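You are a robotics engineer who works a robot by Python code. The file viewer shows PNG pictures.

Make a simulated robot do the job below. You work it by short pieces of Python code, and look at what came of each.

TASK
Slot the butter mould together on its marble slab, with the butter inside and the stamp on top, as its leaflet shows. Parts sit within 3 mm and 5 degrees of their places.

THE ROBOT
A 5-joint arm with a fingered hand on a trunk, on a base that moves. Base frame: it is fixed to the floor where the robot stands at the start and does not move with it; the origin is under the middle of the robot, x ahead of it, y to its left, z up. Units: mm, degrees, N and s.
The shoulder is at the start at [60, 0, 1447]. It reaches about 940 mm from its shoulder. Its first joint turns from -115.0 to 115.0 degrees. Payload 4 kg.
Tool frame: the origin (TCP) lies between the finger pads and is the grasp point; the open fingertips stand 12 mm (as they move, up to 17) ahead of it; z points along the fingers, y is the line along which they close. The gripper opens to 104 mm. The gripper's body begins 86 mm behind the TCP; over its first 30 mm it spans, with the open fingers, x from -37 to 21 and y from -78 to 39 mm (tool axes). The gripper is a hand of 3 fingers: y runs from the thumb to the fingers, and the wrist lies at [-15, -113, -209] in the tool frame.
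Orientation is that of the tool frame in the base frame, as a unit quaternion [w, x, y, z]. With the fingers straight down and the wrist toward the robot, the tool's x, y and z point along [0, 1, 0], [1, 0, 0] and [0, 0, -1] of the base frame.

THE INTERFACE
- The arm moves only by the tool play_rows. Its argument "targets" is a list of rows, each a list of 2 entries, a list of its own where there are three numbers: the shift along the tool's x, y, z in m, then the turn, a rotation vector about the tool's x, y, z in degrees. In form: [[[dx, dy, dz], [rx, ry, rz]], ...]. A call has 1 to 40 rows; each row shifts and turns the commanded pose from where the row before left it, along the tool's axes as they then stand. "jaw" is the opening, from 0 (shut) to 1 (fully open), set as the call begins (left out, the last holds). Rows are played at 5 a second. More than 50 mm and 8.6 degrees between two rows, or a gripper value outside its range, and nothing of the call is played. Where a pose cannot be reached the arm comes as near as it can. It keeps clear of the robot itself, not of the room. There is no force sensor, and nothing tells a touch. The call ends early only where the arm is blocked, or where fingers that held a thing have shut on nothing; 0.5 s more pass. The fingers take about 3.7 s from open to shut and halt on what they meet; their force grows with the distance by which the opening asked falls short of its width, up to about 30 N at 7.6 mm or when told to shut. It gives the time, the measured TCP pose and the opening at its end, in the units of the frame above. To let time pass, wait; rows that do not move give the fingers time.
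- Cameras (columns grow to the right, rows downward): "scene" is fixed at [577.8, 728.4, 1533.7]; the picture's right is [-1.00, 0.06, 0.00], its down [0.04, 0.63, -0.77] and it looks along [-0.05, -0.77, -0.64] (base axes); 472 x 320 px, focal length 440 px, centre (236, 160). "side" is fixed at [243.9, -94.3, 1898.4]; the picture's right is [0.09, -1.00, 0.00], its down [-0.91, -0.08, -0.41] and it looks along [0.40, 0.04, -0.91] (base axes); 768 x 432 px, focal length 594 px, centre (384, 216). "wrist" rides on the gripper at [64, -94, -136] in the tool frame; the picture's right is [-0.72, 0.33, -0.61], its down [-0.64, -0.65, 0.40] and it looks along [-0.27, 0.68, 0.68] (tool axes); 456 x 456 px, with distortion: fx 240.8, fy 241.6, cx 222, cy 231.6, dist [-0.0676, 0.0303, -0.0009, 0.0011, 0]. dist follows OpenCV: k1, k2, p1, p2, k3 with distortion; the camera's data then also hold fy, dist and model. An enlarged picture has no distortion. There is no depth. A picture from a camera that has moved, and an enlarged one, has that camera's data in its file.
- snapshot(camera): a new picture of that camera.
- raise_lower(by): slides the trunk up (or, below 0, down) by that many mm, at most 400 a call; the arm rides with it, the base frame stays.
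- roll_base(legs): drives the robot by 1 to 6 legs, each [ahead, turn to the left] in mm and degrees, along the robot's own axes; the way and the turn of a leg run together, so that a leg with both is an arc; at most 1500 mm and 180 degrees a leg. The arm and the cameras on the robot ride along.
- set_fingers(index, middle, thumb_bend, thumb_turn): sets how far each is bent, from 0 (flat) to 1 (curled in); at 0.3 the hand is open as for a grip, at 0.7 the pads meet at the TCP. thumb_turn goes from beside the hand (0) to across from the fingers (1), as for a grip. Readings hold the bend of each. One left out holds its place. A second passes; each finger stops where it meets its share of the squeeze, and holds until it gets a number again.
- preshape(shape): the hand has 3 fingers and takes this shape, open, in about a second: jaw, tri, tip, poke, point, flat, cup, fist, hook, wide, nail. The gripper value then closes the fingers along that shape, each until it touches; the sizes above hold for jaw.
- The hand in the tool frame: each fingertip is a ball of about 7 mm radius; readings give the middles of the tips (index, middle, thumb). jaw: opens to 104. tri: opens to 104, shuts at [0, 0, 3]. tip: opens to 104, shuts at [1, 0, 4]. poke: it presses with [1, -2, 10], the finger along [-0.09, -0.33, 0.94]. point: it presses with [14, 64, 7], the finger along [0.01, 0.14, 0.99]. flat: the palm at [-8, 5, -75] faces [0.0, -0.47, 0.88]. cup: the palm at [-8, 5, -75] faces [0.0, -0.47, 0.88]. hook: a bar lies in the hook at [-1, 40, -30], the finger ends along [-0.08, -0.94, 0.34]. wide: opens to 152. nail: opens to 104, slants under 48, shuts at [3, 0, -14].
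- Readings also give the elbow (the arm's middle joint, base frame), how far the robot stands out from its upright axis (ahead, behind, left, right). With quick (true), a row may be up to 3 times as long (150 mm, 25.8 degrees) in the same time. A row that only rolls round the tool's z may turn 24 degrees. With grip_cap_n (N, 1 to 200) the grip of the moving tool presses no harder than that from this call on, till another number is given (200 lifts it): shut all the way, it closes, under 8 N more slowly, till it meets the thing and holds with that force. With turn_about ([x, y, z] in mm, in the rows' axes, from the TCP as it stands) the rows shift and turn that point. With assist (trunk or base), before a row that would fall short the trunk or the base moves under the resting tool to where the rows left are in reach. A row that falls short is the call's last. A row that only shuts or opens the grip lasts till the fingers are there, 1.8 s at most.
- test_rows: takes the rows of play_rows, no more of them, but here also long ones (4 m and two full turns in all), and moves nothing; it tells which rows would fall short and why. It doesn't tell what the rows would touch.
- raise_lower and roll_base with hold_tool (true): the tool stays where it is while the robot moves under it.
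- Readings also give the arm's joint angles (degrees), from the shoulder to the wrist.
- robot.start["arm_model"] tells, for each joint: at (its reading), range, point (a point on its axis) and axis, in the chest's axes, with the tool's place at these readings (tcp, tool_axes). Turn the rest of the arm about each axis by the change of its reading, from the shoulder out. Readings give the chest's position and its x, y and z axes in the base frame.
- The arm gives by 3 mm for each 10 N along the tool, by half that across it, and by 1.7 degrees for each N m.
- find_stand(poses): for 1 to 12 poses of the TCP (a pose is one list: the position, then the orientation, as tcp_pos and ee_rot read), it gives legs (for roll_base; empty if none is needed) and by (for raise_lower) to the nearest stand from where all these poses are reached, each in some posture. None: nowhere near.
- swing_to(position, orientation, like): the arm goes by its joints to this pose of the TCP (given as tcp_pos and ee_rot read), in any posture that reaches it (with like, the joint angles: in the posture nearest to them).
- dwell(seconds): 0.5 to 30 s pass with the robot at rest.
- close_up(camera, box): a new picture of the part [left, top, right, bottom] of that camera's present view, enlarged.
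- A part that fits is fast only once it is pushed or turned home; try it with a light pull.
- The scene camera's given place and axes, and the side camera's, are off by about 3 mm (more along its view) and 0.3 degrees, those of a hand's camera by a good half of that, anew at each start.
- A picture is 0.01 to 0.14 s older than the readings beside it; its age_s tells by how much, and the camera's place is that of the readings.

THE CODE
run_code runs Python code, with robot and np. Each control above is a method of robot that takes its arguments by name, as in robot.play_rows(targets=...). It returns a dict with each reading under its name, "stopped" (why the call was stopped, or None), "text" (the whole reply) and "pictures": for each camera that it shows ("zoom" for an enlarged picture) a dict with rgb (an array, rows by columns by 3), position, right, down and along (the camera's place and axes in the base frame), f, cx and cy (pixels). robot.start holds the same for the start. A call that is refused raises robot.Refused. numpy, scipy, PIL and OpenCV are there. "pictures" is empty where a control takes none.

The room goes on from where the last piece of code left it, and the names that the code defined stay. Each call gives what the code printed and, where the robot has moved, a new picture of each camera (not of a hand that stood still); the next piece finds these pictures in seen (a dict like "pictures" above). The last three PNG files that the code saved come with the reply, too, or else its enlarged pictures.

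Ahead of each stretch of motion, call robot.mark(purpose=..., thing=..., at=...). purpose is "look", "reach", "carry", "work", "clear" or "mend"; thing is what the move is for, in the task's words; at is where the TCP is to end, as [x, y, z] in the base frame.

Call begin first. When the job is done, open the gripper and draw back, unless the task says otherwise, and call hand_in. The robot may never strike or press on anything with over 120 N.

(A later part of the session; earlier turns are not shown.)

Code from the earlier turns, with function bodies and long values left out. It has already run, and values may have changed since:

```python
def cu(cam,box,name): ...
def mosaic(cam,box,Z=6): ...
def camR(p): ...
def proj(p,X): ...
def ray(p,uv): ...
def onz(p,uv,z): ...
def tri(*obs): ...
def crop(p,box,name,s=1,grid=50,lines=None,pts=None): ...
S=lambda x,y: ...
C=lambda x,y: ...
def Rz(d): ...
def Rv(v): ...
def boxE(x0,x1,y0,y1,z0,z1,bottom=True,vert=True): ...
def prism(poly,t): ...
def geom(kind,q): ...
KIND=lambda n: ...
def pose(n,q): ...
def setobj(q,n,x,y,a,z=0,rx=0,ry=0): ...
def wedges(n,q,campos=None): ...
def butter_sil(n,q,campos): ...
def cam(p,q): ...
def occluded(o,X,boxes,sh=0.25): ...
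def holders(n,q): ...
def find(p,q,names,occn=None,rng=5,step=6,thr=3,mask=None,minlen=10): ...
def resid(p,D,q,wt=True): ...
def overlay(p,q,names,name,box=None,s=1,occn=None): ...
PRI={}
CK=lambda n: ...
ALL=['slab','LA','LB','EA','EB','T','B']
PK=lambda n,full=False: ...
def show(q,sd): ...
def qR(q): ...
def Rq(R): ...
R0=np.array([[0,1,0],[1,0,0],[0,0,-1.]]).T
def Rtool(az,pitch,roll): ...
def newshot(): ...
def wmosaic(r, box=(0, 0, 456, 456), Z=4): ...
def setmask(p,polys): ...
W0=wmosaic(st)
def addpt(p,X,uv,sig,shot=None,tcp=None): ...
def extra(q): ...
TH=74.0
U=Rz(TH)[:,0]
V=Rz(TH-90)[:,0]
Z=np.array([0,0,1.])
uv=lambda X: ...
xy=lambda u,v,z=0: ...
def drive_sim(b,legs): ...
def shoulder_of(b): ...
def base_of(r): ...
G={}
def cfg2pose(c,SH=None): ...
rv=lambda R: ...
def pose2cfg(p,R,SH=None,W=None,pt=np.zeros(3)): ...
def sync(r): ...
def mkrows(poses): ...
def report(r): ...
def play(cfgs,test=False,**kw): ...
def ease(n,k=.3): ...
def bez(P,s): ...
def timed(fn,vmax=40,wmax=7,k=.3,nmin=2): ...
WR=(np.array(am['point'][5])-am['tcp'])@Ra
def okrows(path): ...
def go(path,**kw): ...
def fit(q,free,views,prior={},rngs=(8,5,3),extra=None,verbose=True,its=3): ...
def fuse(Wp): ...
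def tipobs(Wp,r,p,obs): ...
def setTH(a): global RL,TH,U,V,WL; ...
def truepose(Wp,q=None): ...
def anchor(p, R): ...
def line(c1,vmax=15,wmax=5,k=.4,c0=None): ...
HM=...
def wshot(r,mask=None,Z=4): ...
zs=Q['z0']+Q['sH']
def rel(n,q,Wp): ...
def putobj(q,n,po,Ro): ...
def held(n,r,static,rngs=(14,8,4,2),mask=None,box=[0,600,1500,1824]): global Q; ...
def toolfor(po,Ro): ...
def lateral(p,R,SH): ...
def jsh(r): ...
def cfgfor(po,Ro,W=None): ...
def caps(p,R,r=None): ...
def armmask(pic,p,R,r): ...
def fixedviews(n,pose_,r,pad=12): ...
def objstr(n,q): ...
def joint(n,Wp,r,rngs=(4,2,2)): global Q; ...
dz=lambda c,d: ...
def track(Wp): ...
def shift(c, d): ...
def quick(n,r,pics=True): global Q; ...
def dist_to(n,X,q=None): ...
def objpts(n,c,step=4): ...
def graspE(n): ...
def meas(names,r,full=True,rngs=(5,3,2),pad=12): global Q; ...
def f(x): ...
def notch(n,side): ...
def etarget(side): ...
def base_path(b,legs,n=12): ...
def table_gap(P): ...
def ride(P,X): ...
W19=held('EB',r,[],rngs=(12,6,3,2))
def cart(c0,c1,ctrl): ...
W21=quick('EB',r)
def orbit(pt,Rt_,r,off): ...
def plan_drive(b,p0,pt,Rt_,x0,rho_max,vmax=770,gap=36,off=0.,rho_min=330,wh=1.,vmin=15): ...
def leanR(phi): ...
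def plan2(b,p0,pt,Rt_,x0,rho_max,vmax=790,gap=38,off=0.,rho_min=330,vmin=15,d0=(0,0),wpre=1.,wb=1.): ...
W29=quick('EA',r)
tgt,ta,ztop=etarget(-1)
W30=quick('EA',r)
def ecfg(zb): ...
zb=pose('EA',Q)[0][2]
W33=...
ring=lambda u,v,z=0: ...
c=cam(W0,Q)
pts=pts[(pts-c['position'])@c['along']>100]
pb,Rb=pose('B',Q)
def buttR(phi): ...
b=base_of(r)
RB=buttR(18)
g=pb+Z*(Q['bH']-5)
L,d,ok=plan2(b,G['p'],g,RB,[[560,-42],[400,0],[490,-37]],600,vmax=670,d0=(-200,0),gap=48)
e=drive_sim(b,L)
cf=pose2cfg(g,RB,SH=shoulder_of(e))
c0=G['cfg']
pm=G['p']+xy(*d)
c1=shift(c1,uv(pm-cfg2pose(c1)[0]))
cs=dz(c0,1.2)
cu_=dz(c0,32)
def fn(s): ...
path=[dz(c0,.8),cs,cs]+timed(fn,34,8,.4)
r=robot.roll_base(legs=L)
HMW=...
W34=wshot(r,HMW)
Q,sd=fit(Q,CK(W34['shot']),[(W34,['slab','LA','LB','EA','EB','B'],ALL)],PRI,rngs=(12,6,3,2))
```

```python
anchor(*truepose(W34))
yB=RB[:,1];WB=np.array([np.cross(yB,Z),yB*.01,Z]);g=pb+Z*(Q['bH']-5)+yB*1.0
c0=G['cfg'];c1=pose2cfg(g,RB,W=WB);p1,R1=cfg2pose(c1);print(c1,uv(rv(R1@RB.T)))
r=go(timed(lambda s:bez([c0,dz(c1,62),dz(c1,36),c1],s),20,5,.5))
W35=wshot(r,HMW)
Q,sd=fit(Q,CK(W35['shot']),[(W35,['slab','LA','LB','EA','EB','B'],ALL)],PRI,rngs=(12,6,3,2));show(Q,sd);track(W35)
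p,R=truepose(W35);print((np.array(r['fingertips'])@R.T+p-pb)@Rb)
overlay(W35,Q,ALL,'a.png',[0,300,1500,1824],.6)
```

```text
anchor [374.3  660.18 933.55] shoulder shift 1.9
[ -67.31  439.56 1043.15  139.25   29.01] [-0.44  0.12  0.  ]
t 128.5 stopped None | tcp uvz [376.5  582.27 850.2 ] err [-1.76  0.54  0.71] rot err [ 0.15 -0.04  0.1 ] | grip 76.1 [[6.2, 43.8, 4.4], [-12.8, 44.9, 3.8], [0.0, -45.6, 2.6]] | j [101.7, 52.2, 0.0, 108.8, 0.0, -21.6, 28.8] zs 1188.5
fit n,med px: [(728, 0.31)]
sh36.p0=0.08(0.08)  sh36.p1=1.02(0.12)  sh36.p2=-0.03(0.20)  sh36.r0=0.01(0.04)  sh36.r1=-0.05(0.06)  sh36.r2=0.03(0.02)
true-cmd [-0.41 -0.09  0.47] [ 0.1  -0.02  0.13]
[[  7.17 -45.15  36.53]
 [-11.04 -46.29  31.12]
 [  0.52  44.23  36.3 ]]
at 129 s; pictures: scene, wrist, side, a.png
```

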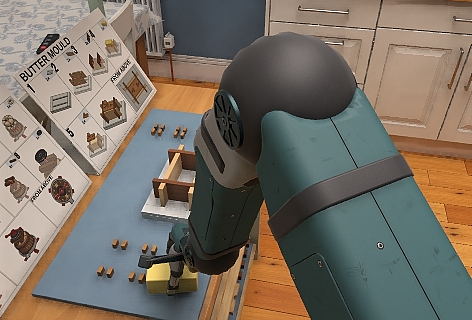

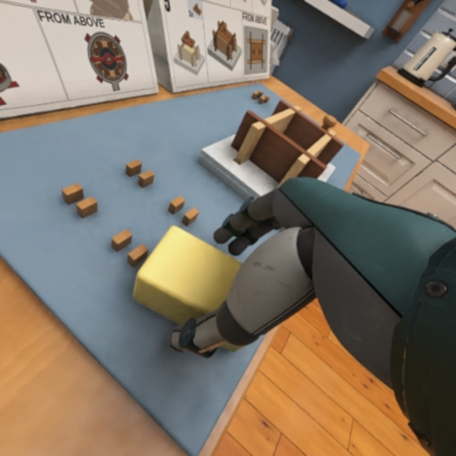

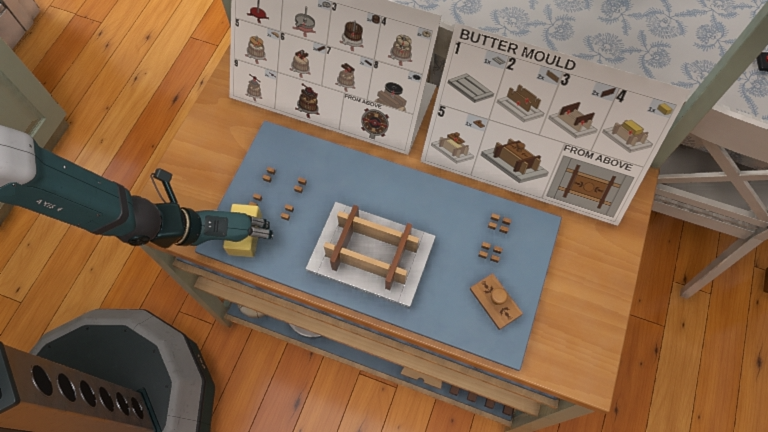

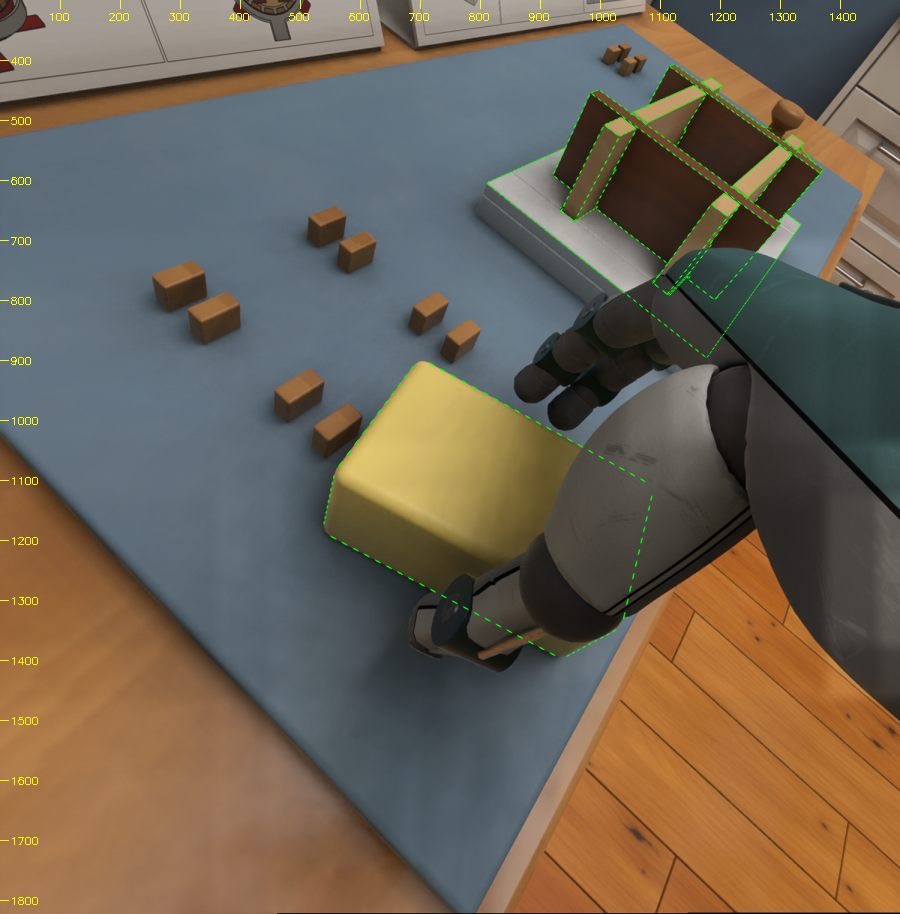

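```python
c0=dz(G['cfg'],-1.0)
r=play([c0]*3,jaw=0,grip_cap_n=9)
assert 42<r['grip_width']<56
tgt=xy(129.0,627.05,zs)
robot.mark(purpose='carry',thing='butter',at=(tgt+Z*67).tolist())
G['rel']=(G['R'].T@(pb-G['p']),G['R'].T@Rb)
r=go([dz(c0,d) for d in(2,6,12,18,21)])
G['static']=['slab','LA','LB','EA','EB']
HMB=[(820,950),(960,790),(1150,695),(1824,880),(1824,1824),(1630,1824),(1550,1570),(1380,1440),(1230,1240),(1000,1370),(850,1380),(740,1350),(700,1270),(740,1180),(880,1150),(880,1060)]
HM_old=HM;HM=HMB
W36=quick('B',r)
def tipsin(n,Wp,r):
    p,R=truepose(Wp);po,Ro=pose(n,Q);return (np.array(r['fingertips'])@R.T+p-po)@Ro
print(tipsin('B',W36,r))
```

```text
t 131.3 stopped None | tcp uvz [377.67 583.51 849.6 ] err [-0.59  1.77  1.11] rot err [ 0.15 -0.06  0.21] | grip 46.4 [[5.8, 29.6, 3.6], [-11.0, 29.7, 3.6], [0.2, -33.9, 2.3]] | j [101.6, 52.4, 0.0, 108.6, 0.0, -21.6, 28.9] zs 1188.5
t 132.6 stopped None | tcp uvz [376.87 583.21 868.6 ] err [-1.39  1.48 -0.89] rot err [ 0.15 -0.06  0.21] | grip 46.5 [[5.8, 29.6, 3.6], [-11.0, 29.7, 3.6], [0.2, -33.9, 2.3]] | j [101.6, 49.2, 0.0, 110.0, 0.0, -20.0, 28.8] zs 1188.5
wrist B uvz [379.83 582.39 830.82] yaw -0.02 rx 0.37 ry -0.67
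fit n,med px: [(71, 0.12), (77, 0.09)]
fixed B uvz [379.61 582.1  831.55] yaw -0.15 rx -0.17 ry -0.45 [0.06 0.09 0.07 0.08 0.24 0.14]
fit n,med px: [(71, 0.15), (77, 0.09), (689, 0.3)]
joint B uvz [379.67 582.1  831.49] yaw -0.09 rx -0.04 ry -0.45
true-cmd [-0.26 -0.13  0.13] [0.17 0.01 0.21]
in hand [-11.09  -1.43  36.5 ]
[[  6.1  -31.08  36.44]
 [ -9.89 -31.22  31.29]
 [  0.15  32.4   36.07]]
at 133 s; pictures: scene, wrist, side, a.png, b.png, c.png
```

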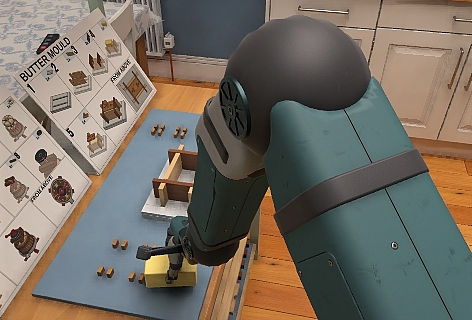

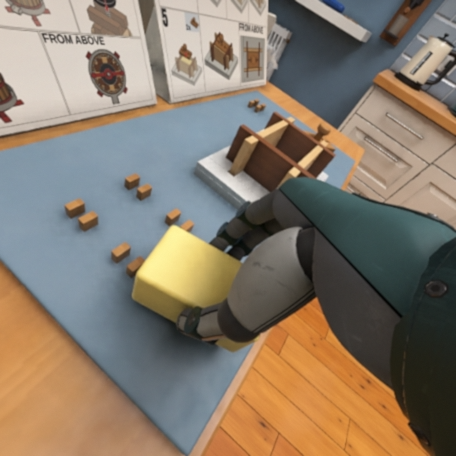

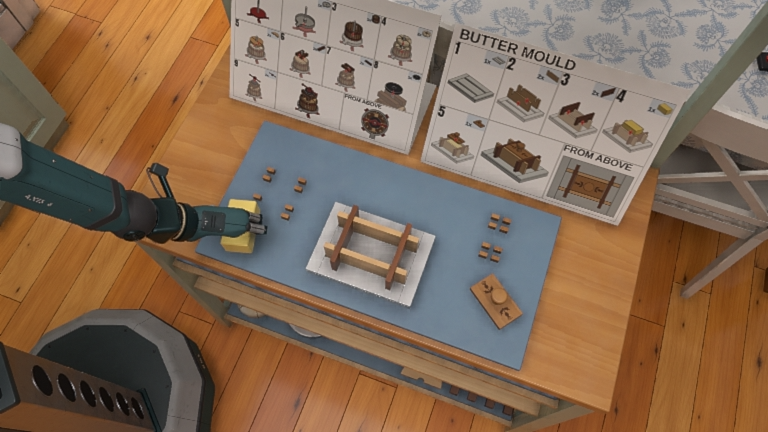

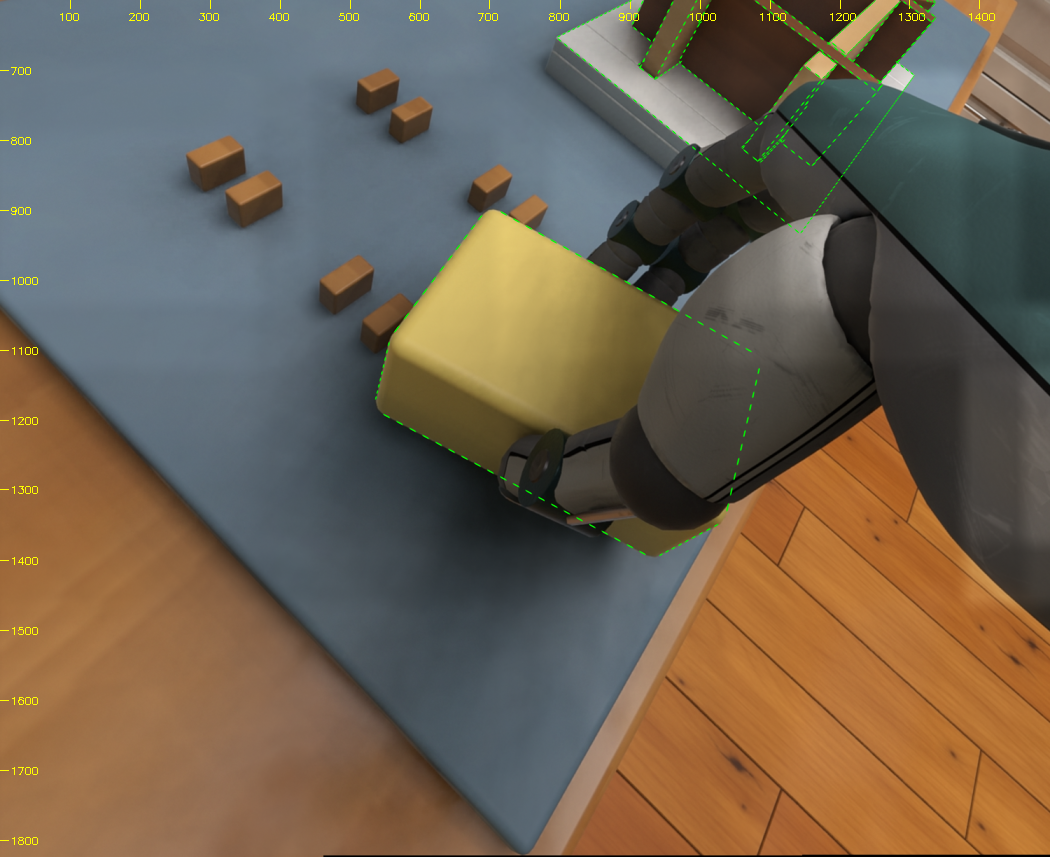

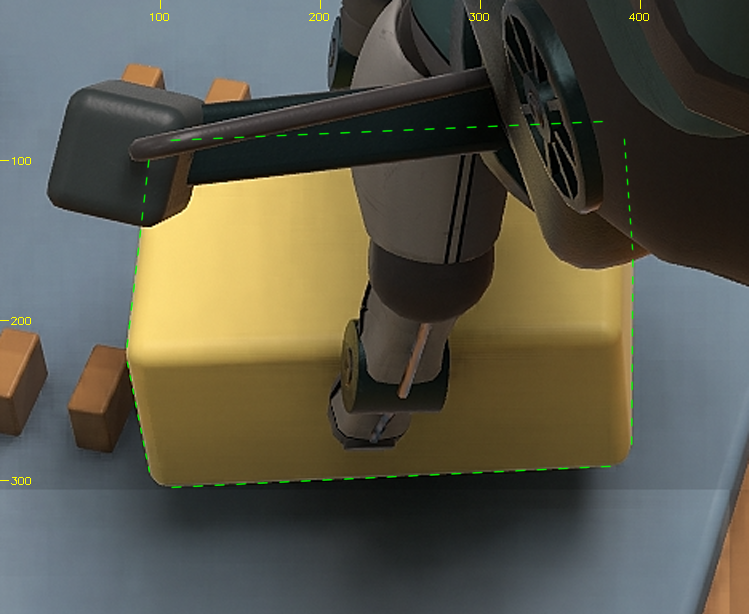

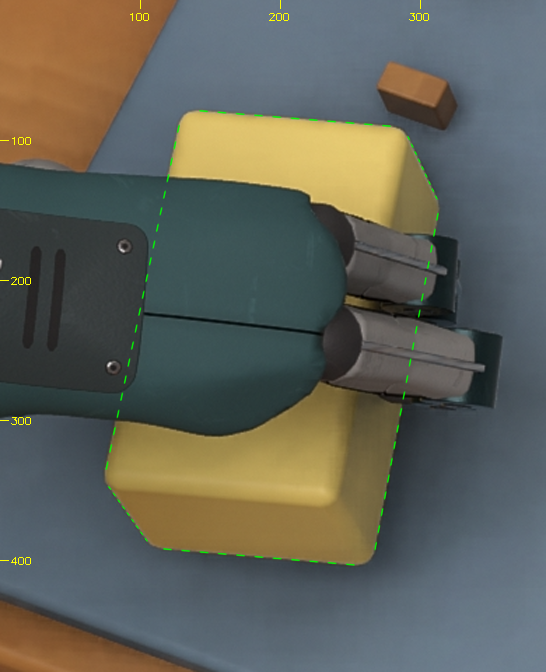

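```python
anchor(*truepose(W36));b=base_of(r)
pt,Rt_=toolfor(tgt,Rz(TH))
L,d,ok=plan2(b,G['p'],pt,Rt_,[[-450,40],[-450,20]],560,vmax=720,d0=(0,20),gap=46,wpre=.6)
assert ok
e=drive_sim(b,L);c0=G['cfg'];c1=shift(c0,(d[0],d[1],80));h=ride(base_path(b,L),cfg2pose(c1)[0]);assert h[:,1].min()>545
r=go(timed(lambda s:bez([c0,dz(c0,70),c1],s),22,5,.5))
r=robot.roll_base(legs=L);sync(r);report(r);print('landed',uv(G['base']),'planned',uv(e),r.get('cut short'))
W37=quick('B',r);print(tipsin('B',W37,r));anchor(*truepose(W37))
print(lateral(*toolfor(tgt,Rz(TH)),G['SH']));c1=cfgfor(tgt+Z*(ztop+5-zs),Rz(TH),np.array([U,V,Z*2]))
```

```text
anchor [378.   581.6  869.62] shoulder shift -0.9
ok cost 15.3 pre [16. 34.] legs [[-291.5, 28.1], [-698.8, 41.2]] end uv [-170.52  138.  ] head 29.2 lat [  0.  440.2   7. ] J1 96.8 gap 46.0 min v 15.0
  hand [[394.0, 616.0], [394.0, 614.0], [393.0, 612.0], [392.0, 610.0], [301.0, 600.0], [209.0, 611.0], [123.0, 644.0]]
t 134.5 stopped None | tcp uvz [394.68 615.85 949.4 ] err [ 0.2  -0.07 -0.22] rot err [-0.22  0.13 -0.14] | grip 46.5 [[5.8, 29.6, 3.6], [-11.0, 29.7, 3.6], [0.2, -33.9, 2.3]] | j [98.1, 38.6, 0.0, 111.0, 0.0, -10.4, 29.1] zs 1188.5
t 140.3 stopped None | tcp uvz [132.16 643.   948.5 ] err [ 0. -0. -0.] rot err [-0.02 -0.04 -0.04] | grip 46.5 [[5.8, 29.6, 3.6], [-11.0, 29.7, 3.6], [0.2, -33.9, 2.3]] | j [98.1, 38.8, 0.0, 110.9, 0.0, -10.4, 29.0] zs 1187.8
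landed [-155.07  129.63  103.04] planned [-170.52  138.    103.79] None
wrist B uvz [132.65 640.14 909.96] yaw 71.87 rx -0.02 ry -0.87
fit n,med px: [(70, 0.12), (33, 0.09)]
fixed B uvz [132.44 640.21 910.11] yaw 71.75 rx -0.18 ry -0.77 [0.12 0.09 0.1  0.08 0.23 0.14]
fit n,med px: [(70, 0.11), (33, 0.05), (888, 0.41)]
joint B uvz [132.48 640.18 910.12] yaw 71.78 rx -0.12 ry -0.77
true-cmd [-0.87 -1.26 -0.18] [-0.11 -0.08 -0.1 ]
in hand [-11.    -1.61  36.6 ]
[[  6.18 -31.26  36.46]
 [ -9.83 -31.43  31.38]
 [  0.12  32.21  36.15]]
anchor [131.29 641.74 948.32] shoulder shift 2.1
(np.float64(-18.217714611062096), np.float64(441.8393239288836), np.float64(6.831314686456476))
cfg [   5.18  442.08 1123.58  139.71   26.05] residual turn uvz [-0.42 -1.13 -0.23]
at 140 s; pictures: scene, wrist, side, a.png, b.png, c.png
```

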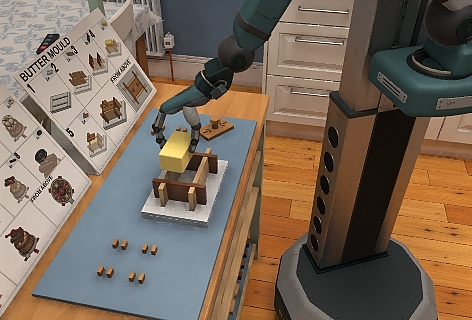

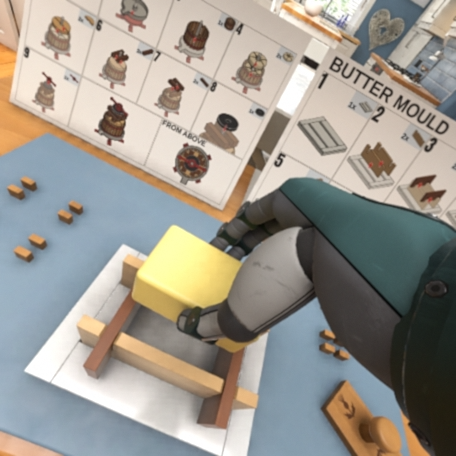

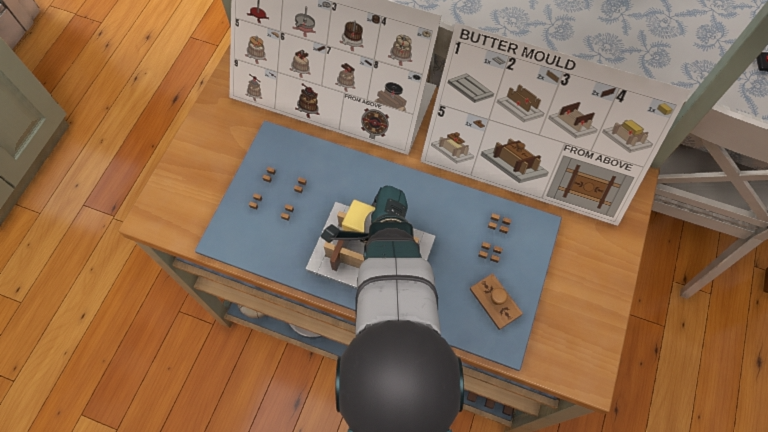

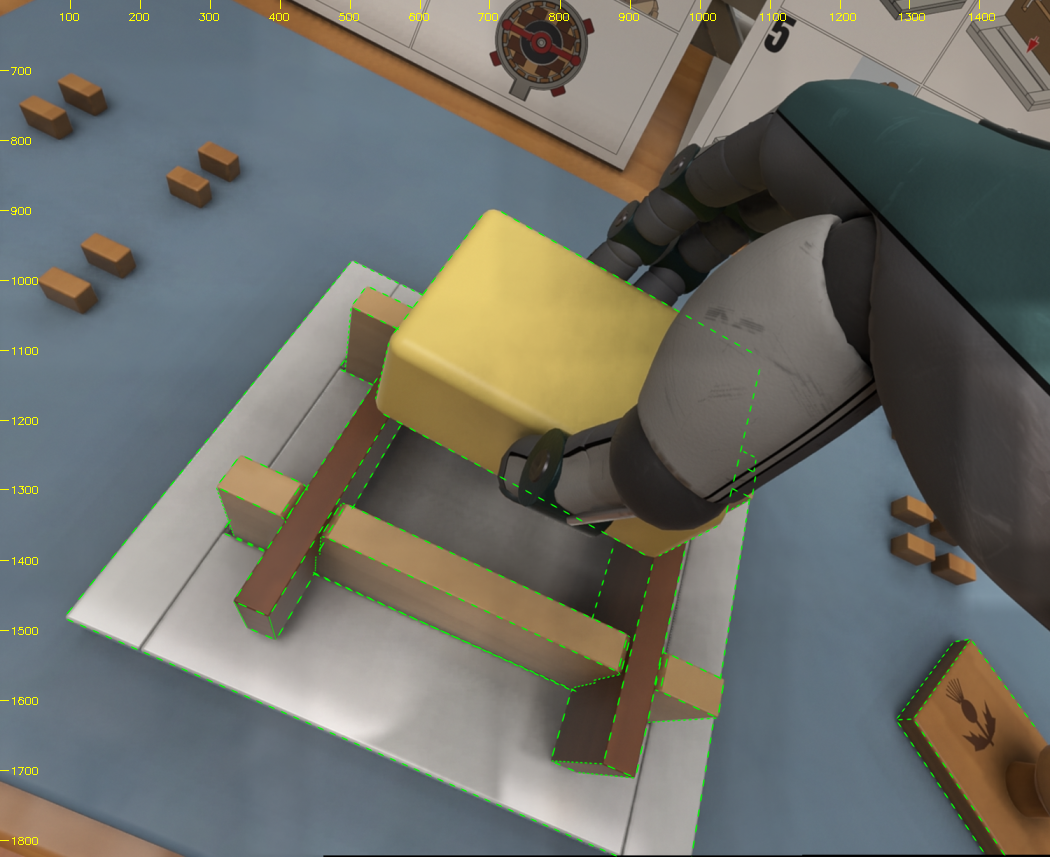

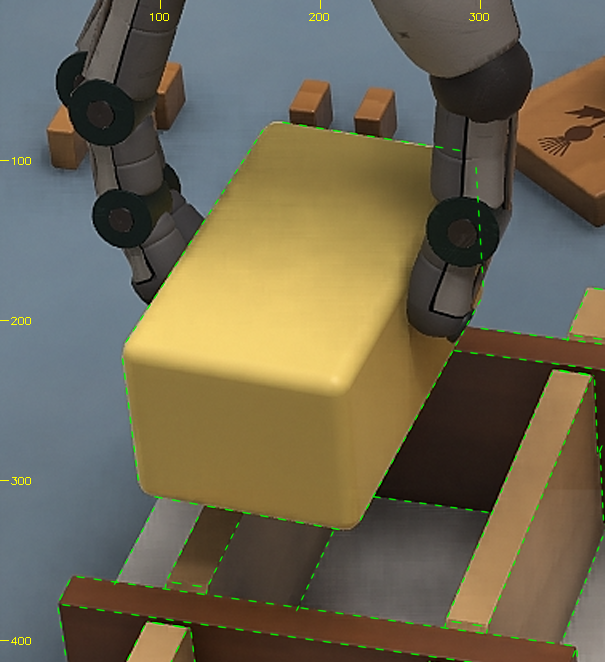

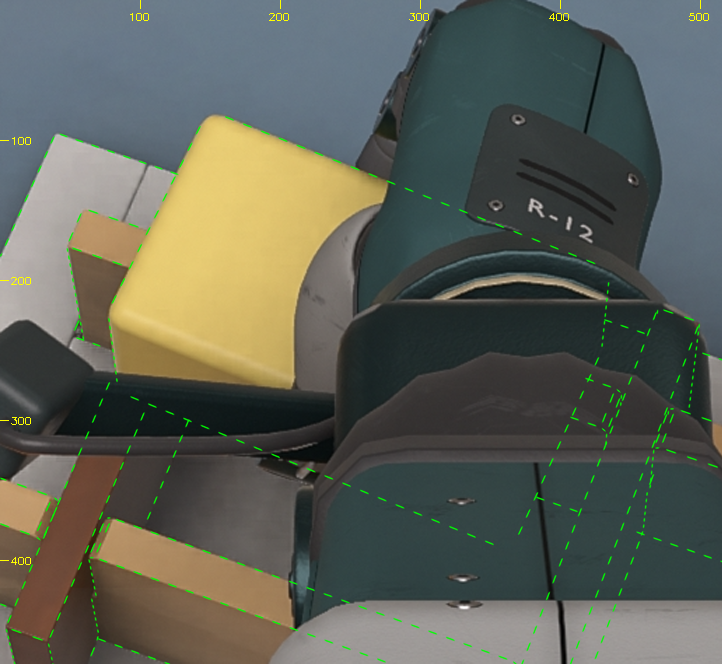

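```python
WBm=np.array([U*1.2,V,Z*1.5])
def bcfg(zb):
    c=cfgfor(np.r_[tgt[:2],zb],Rz(TH),WBm);p,R=cfg2pose(c);zz=R@G['rel'][1][:,2]
    return shift(c,(-18*zz@U,-18*zz@V,0))
c0=G['cfg'];c1=bcfg(ztop+4.5)
r=go(timed(lambda s:bez([c0,dz(c1,16),c1],s),8,3,.5))
W38=quick('B',r);anchor(*truepose(W38))
err=uv(pose('B',Q)[0]-tgt)[:2];print(err);assert np.abs(err).max()<3 and abs(Q['B.a']-TH)<2
c0=G['cfg'];c1=bcfg(863.5);D=c0[2]-c1[2];path=[]
for k,e in enumerate(ease(8,.45)):
    w=min(1,(k+1)/2);c=c0+(c1-c0)*w;c[2]=c0[2]-D*e;path.append(c)
r=go(path)
W39=quick('B',r);p,R=truepose(W39);print([uv(x) for x in np.array(r['fingertips'])@R.T+p],uv(tgt))
```

```text
cfg [   5.16  442.45 1123.27  139.82   26.23] residual turn uvz [-0.27 -1.06 -0.38]
t 142.3 stopped None | tcp uvz [127.51 630.28 927.8 ] err [-1.26  1.63  0.47] rot err [ 0.27  0.   -0.05] | grip 46.5 [[5.8, 29.6, 3.6], [-11.0, 29.7, 3.6], [0.2, -33.9, 2.3]] | j [97.8, 40.4, 0.0, 112.4, 0.0, -12.8, 26.5] zs 1187.8
wrist B uvz [128.02 627.59 889.45] yaw 74.03 rx 0.33 ry 1.03
fit n,med px: [(68, 0.14), (34, 0.06)]
fixed B uvz [127.93 627.78 889.74] yaw 73.99 rx -0.14 ry 0.98 [0.11 0.09 0.1  0.08 0.22 0.15]
fit n,med px: [(68, 0.11), (34, 0.12), (890, 0.32)]
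joint B uvz [127.92 627.72 889.72] yaw 74.01 rx -0.04 ry 1.03
true-cmd [-0.71  0.95  0.71] [ 0.1  -0.01 -0.06]
in hand [-11.07  -1.91  36.67]
anchor [128.07 629.6  928.03] shoulder shift -0.7
[-1.08  0.67]
cfg [   5.23  442.29 1097.49  139.69   26.17] residual turn uvz [-0.26 -1.02 -0.37]
t 144.4 stopped None | tcp uvz [128.88 628.86 899.6 ] err [ 0.05  0.01 -2.21] rot err [-0.29  0.07  0.14] | grip 46.5 [[5.8, 29.6, 3.6], [-11.0, 29.7, 3.6], [0.2, -33.9, 2.3]] | j [97.7, 44.1, 0.0, 111.9, 0.0, -16.5, 26.1] zs 1187.8
wrist B uvz [128.43 627.49 863.52] yaw 74.26 rx -1.04 ry 1.44
fit n,med px: [(27, 0.13), (36, 0.23)]
fixed B uvz [128.61 627.27 863.92] yaw 74.69 rx -1.04 ry 0.98 [0.37 0.16 0.13 0.16 0.65 0.28]
fit n,med px: [(27, 0.2), (36, 0.22), (876, 0.37)]
joint B uvz [128.55 627.43 863.8 ] yaw 74.61 rx -1.26 ry 1.18
true-cmd [ 0.19 -0.29  0.18] [-0.38  0.1   0.06]
in hand [-11.4   -1.57  36.44]
[array([135.64, 658.18, 900.54]), array([119.54, 658.35, 895.72]), array([129.84, 594.69, 899.46])] [129.   627.05 832.36]
at 144 s; pictures: scene, wrist, side, a.png, b.png, c.png
```

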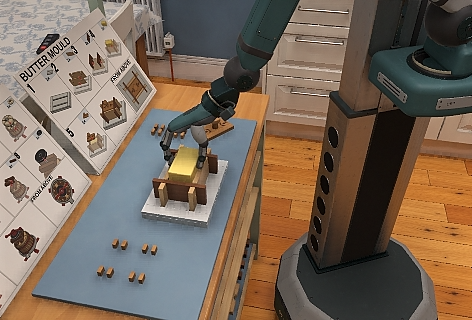

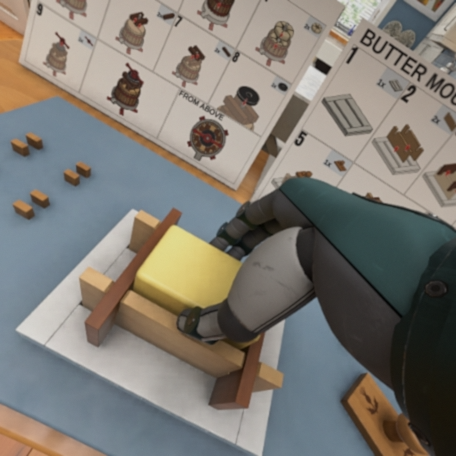

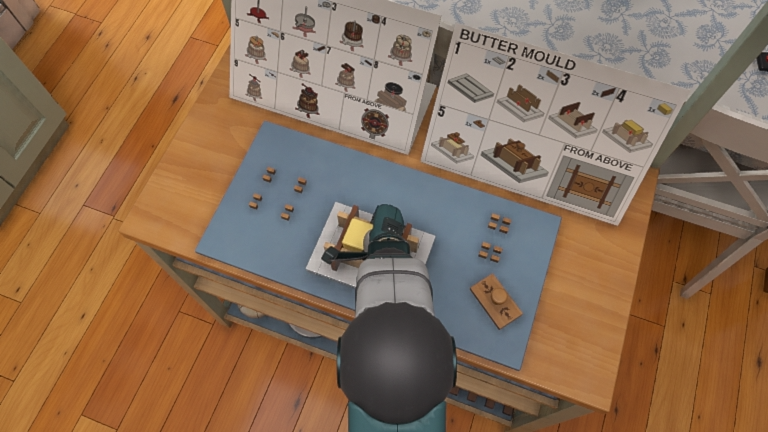

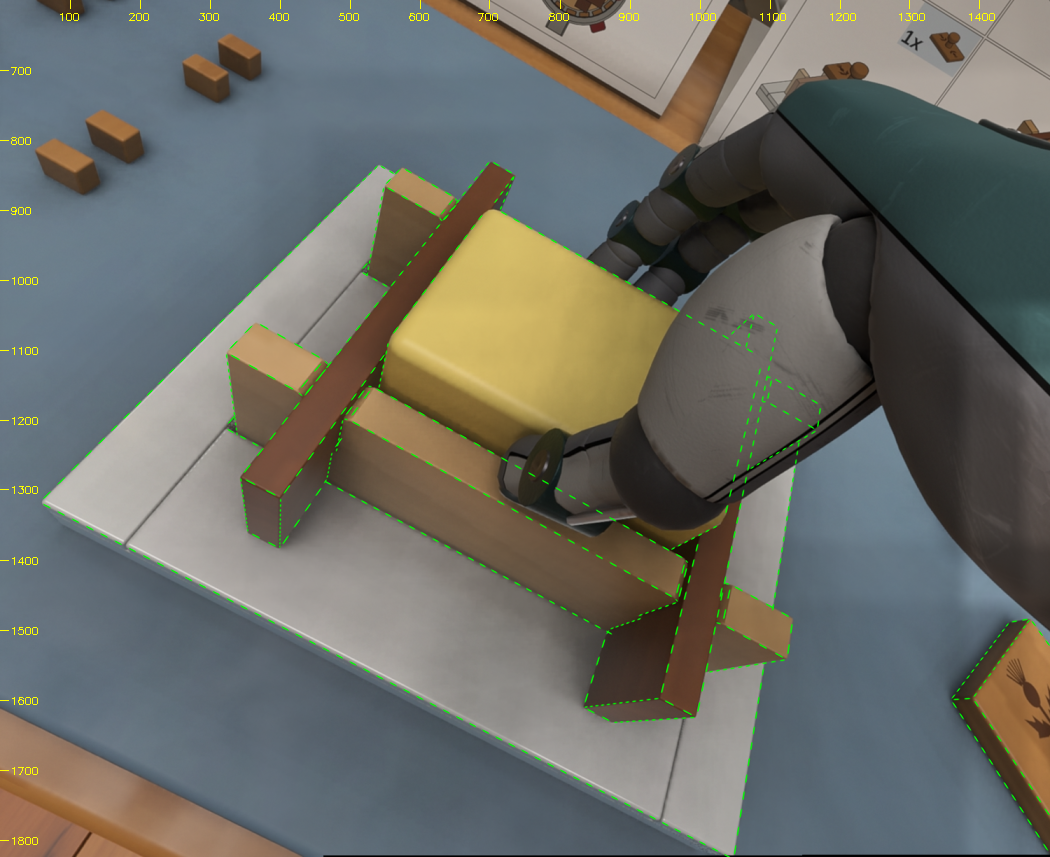

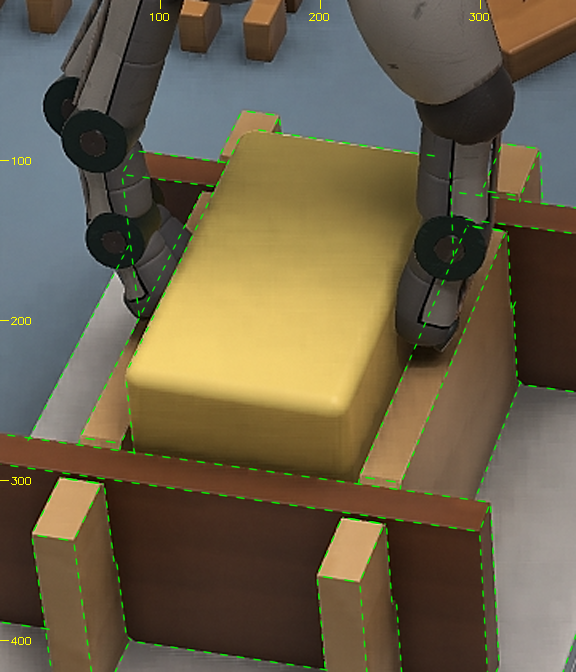

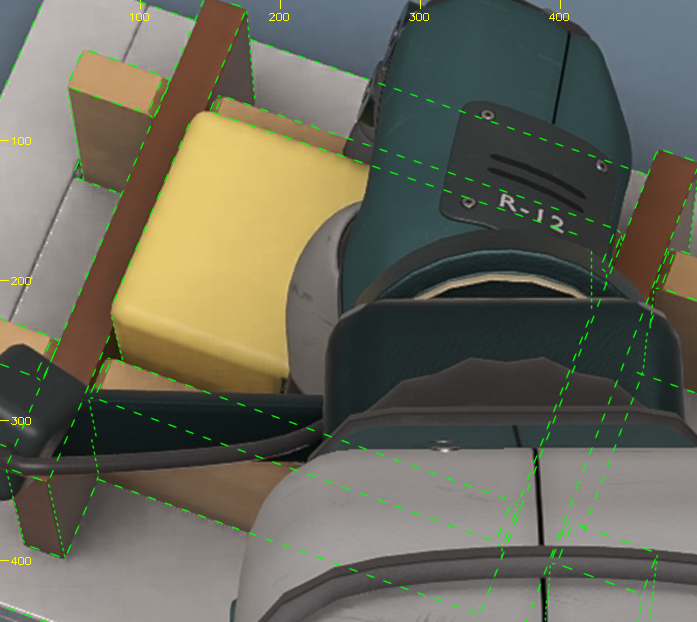

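```python
c0=G['cfg']
r=go([dz(c0,d) for d in(-1,-2.3,-3)])
r=play([G['cfg']],jaw=0.62)
putobj(Q,'B',tgt,Rz(TH))
W40=wshot(r,HMW)
Q,sd=fit(Q,CK(W40['shot']),[(W40,G['static'],ALL)],PRI,rngs=(10,6,3,2));track(W40)
overlay(W40,Q,ALL,'a.png',[0,700,1400,1824],.8)
F=fixedviews(['LA','LB','EA','EB'],truepose(W40),r);overlay(F[0],Q,ALL,'b.png',None,1.4)
```

```text
t 145.4 stopped None | tcp uvz [128.76 629.93 901.6 ] err [-0.07  1.08  2.79] rot err [-0.46  0.08  0.21] | grip 47.0 [[5.8, 29.6, 3.6], [-11.0, 29.7, 3.6], [0.0, -35.2, 2.4]] | j [97.8, 44.3, 0.0, 111.9, 0.0, -16.9, 26.0] zs 1187.9
t 146.7 stopped None | tcp uvz [129.97 628.67 897.7 ] err [ 1.14 -0.19 -1.11] rot err [-0.22 -0.02  0.15] | grip 68.3 [[5.2, 38.1, 3.8], [-11.2, 43.2, 5.0], [-0.2, -41.0, 2.6]] | j [97.7, 44.7, 0.0, 111.7, 0.0, -16.7, 26.1] zs 1187.7
fit n,med px: [(867, 0.73)]
true-cmd [ 0.14 -0.99 -0.4 ] [-0.49 -0.01 -0.03]
at 147 s; pictures: scene, wrist, side, a.png, b.png
```

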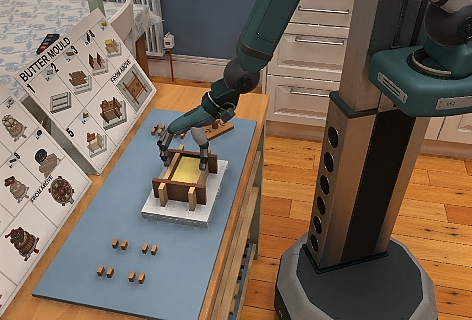

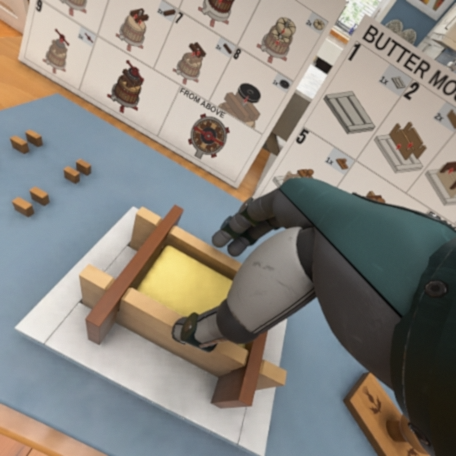

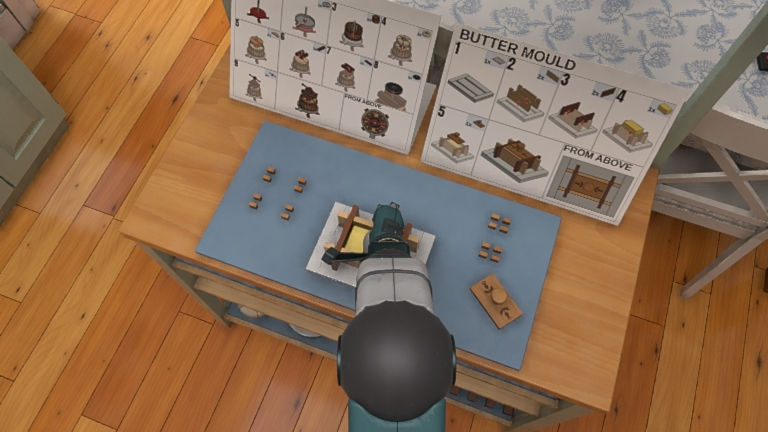

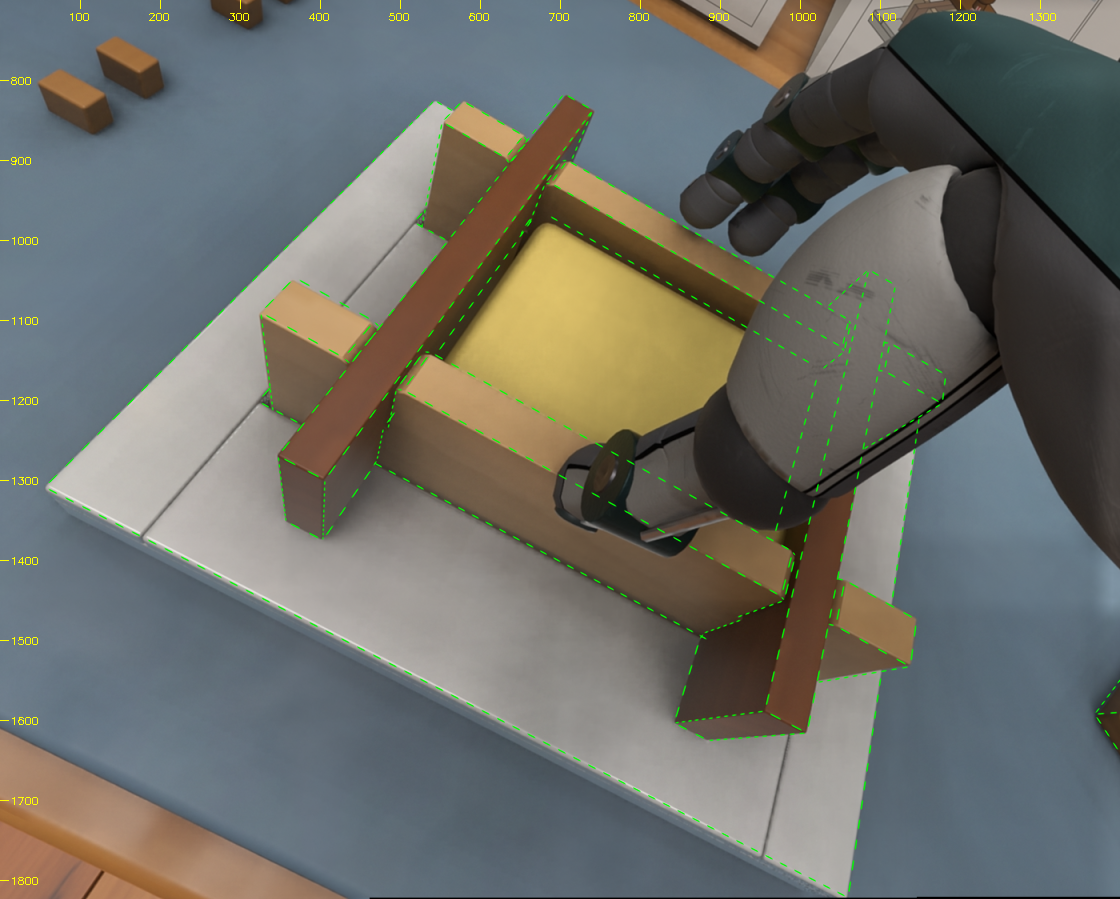

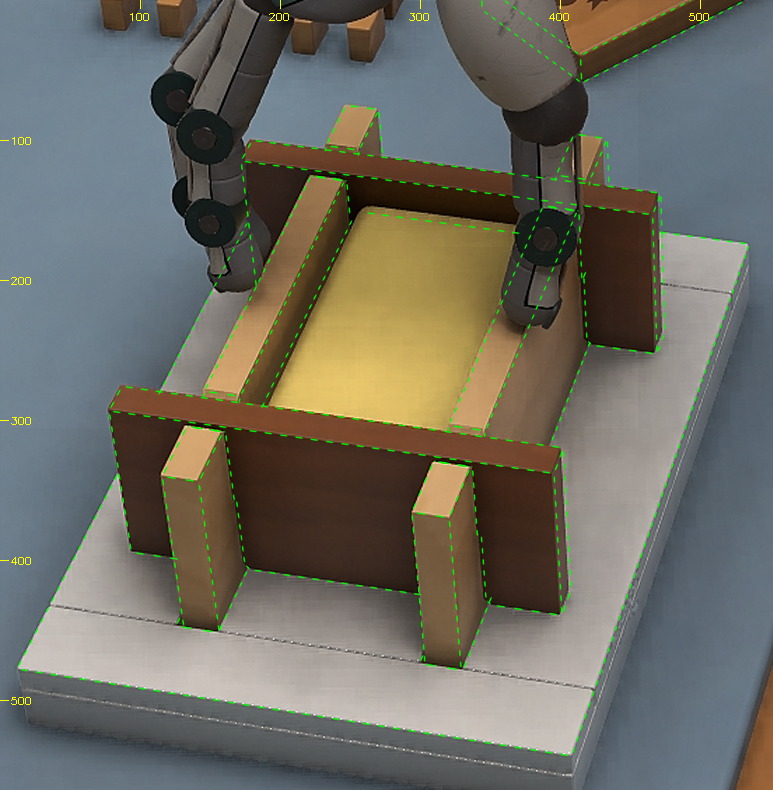

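```python
ASM=['LA','LB','EA','EB']
q,sd=fit(Q,CK(W40['shot'])+sum([PK(n,1) for n in ASM],[])+PK('slab'),[(W40,G['static'],ALL)]+[(f,G['static'],ALL) for f in F],PRI,rngs=(4,2,2))
for n in ['slab']+ASM:print(objstr(n,q))
for fr in(PK('B'),PK('B')+['B.z']):
    q2,sd=fit(q,fr,[(W40,['B'],ALL)]+[(f,['B'],ALL) for f in F],rngs=(9,5,3,2));print(objstr('B',q2),np.round(list(sd.values()),2))
    if len(fr)==3:qb=q2
overlay(W40,qb,['B']+ASM,'a.png',[450,850,1100,1500],1.5,ALL);overlay(F[0],qb,['B'],'b.png',[150,100,450,330],3,ALL);overlay(F[1],qb,['B'],'c.png',[100,100,450,450],2.5,ALL)
```

```text
fit n,med px: [(891, 0.36), (692, 0.13), (316, 0.2)]
slab uvz [129.51 627.07 811.19] yaw 74.58 rx 0.00 ry 0.00
LA uvz [128.5  661.08 825.31] yaw 74.79 rx -0.30 ry 0.02
LB uvz [128.36 594.26 825.23] yaw 74.77 rx -0.35 ry 0.05
EA uvz [ 74.64 627.88 833.09] yaw 164.68 rx -0.15 ry -0.08
EB uvz [182.25 627.65 833.15] yaw 164.81 rx 0.03 ry 0.01
fit n,med px: [(67, 0.95), (38, 0.2), (30, 0.11)]
B uvz [126.61 625.92 832.36] yaw 75.06 rx 0.00 ry 0.00 [0.07 0.06 0.13]
fit n,med px: [(68, 0.4), (39, 0.1), (30, 0.1)]
B uvz [126.5  625.61 833.08] yaw 75.03 rx 0.00 ry 0.00 [0.08 0.06 0.13 0.1 ]
at 147 s; pictures: a.png, b.png, c.png
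```

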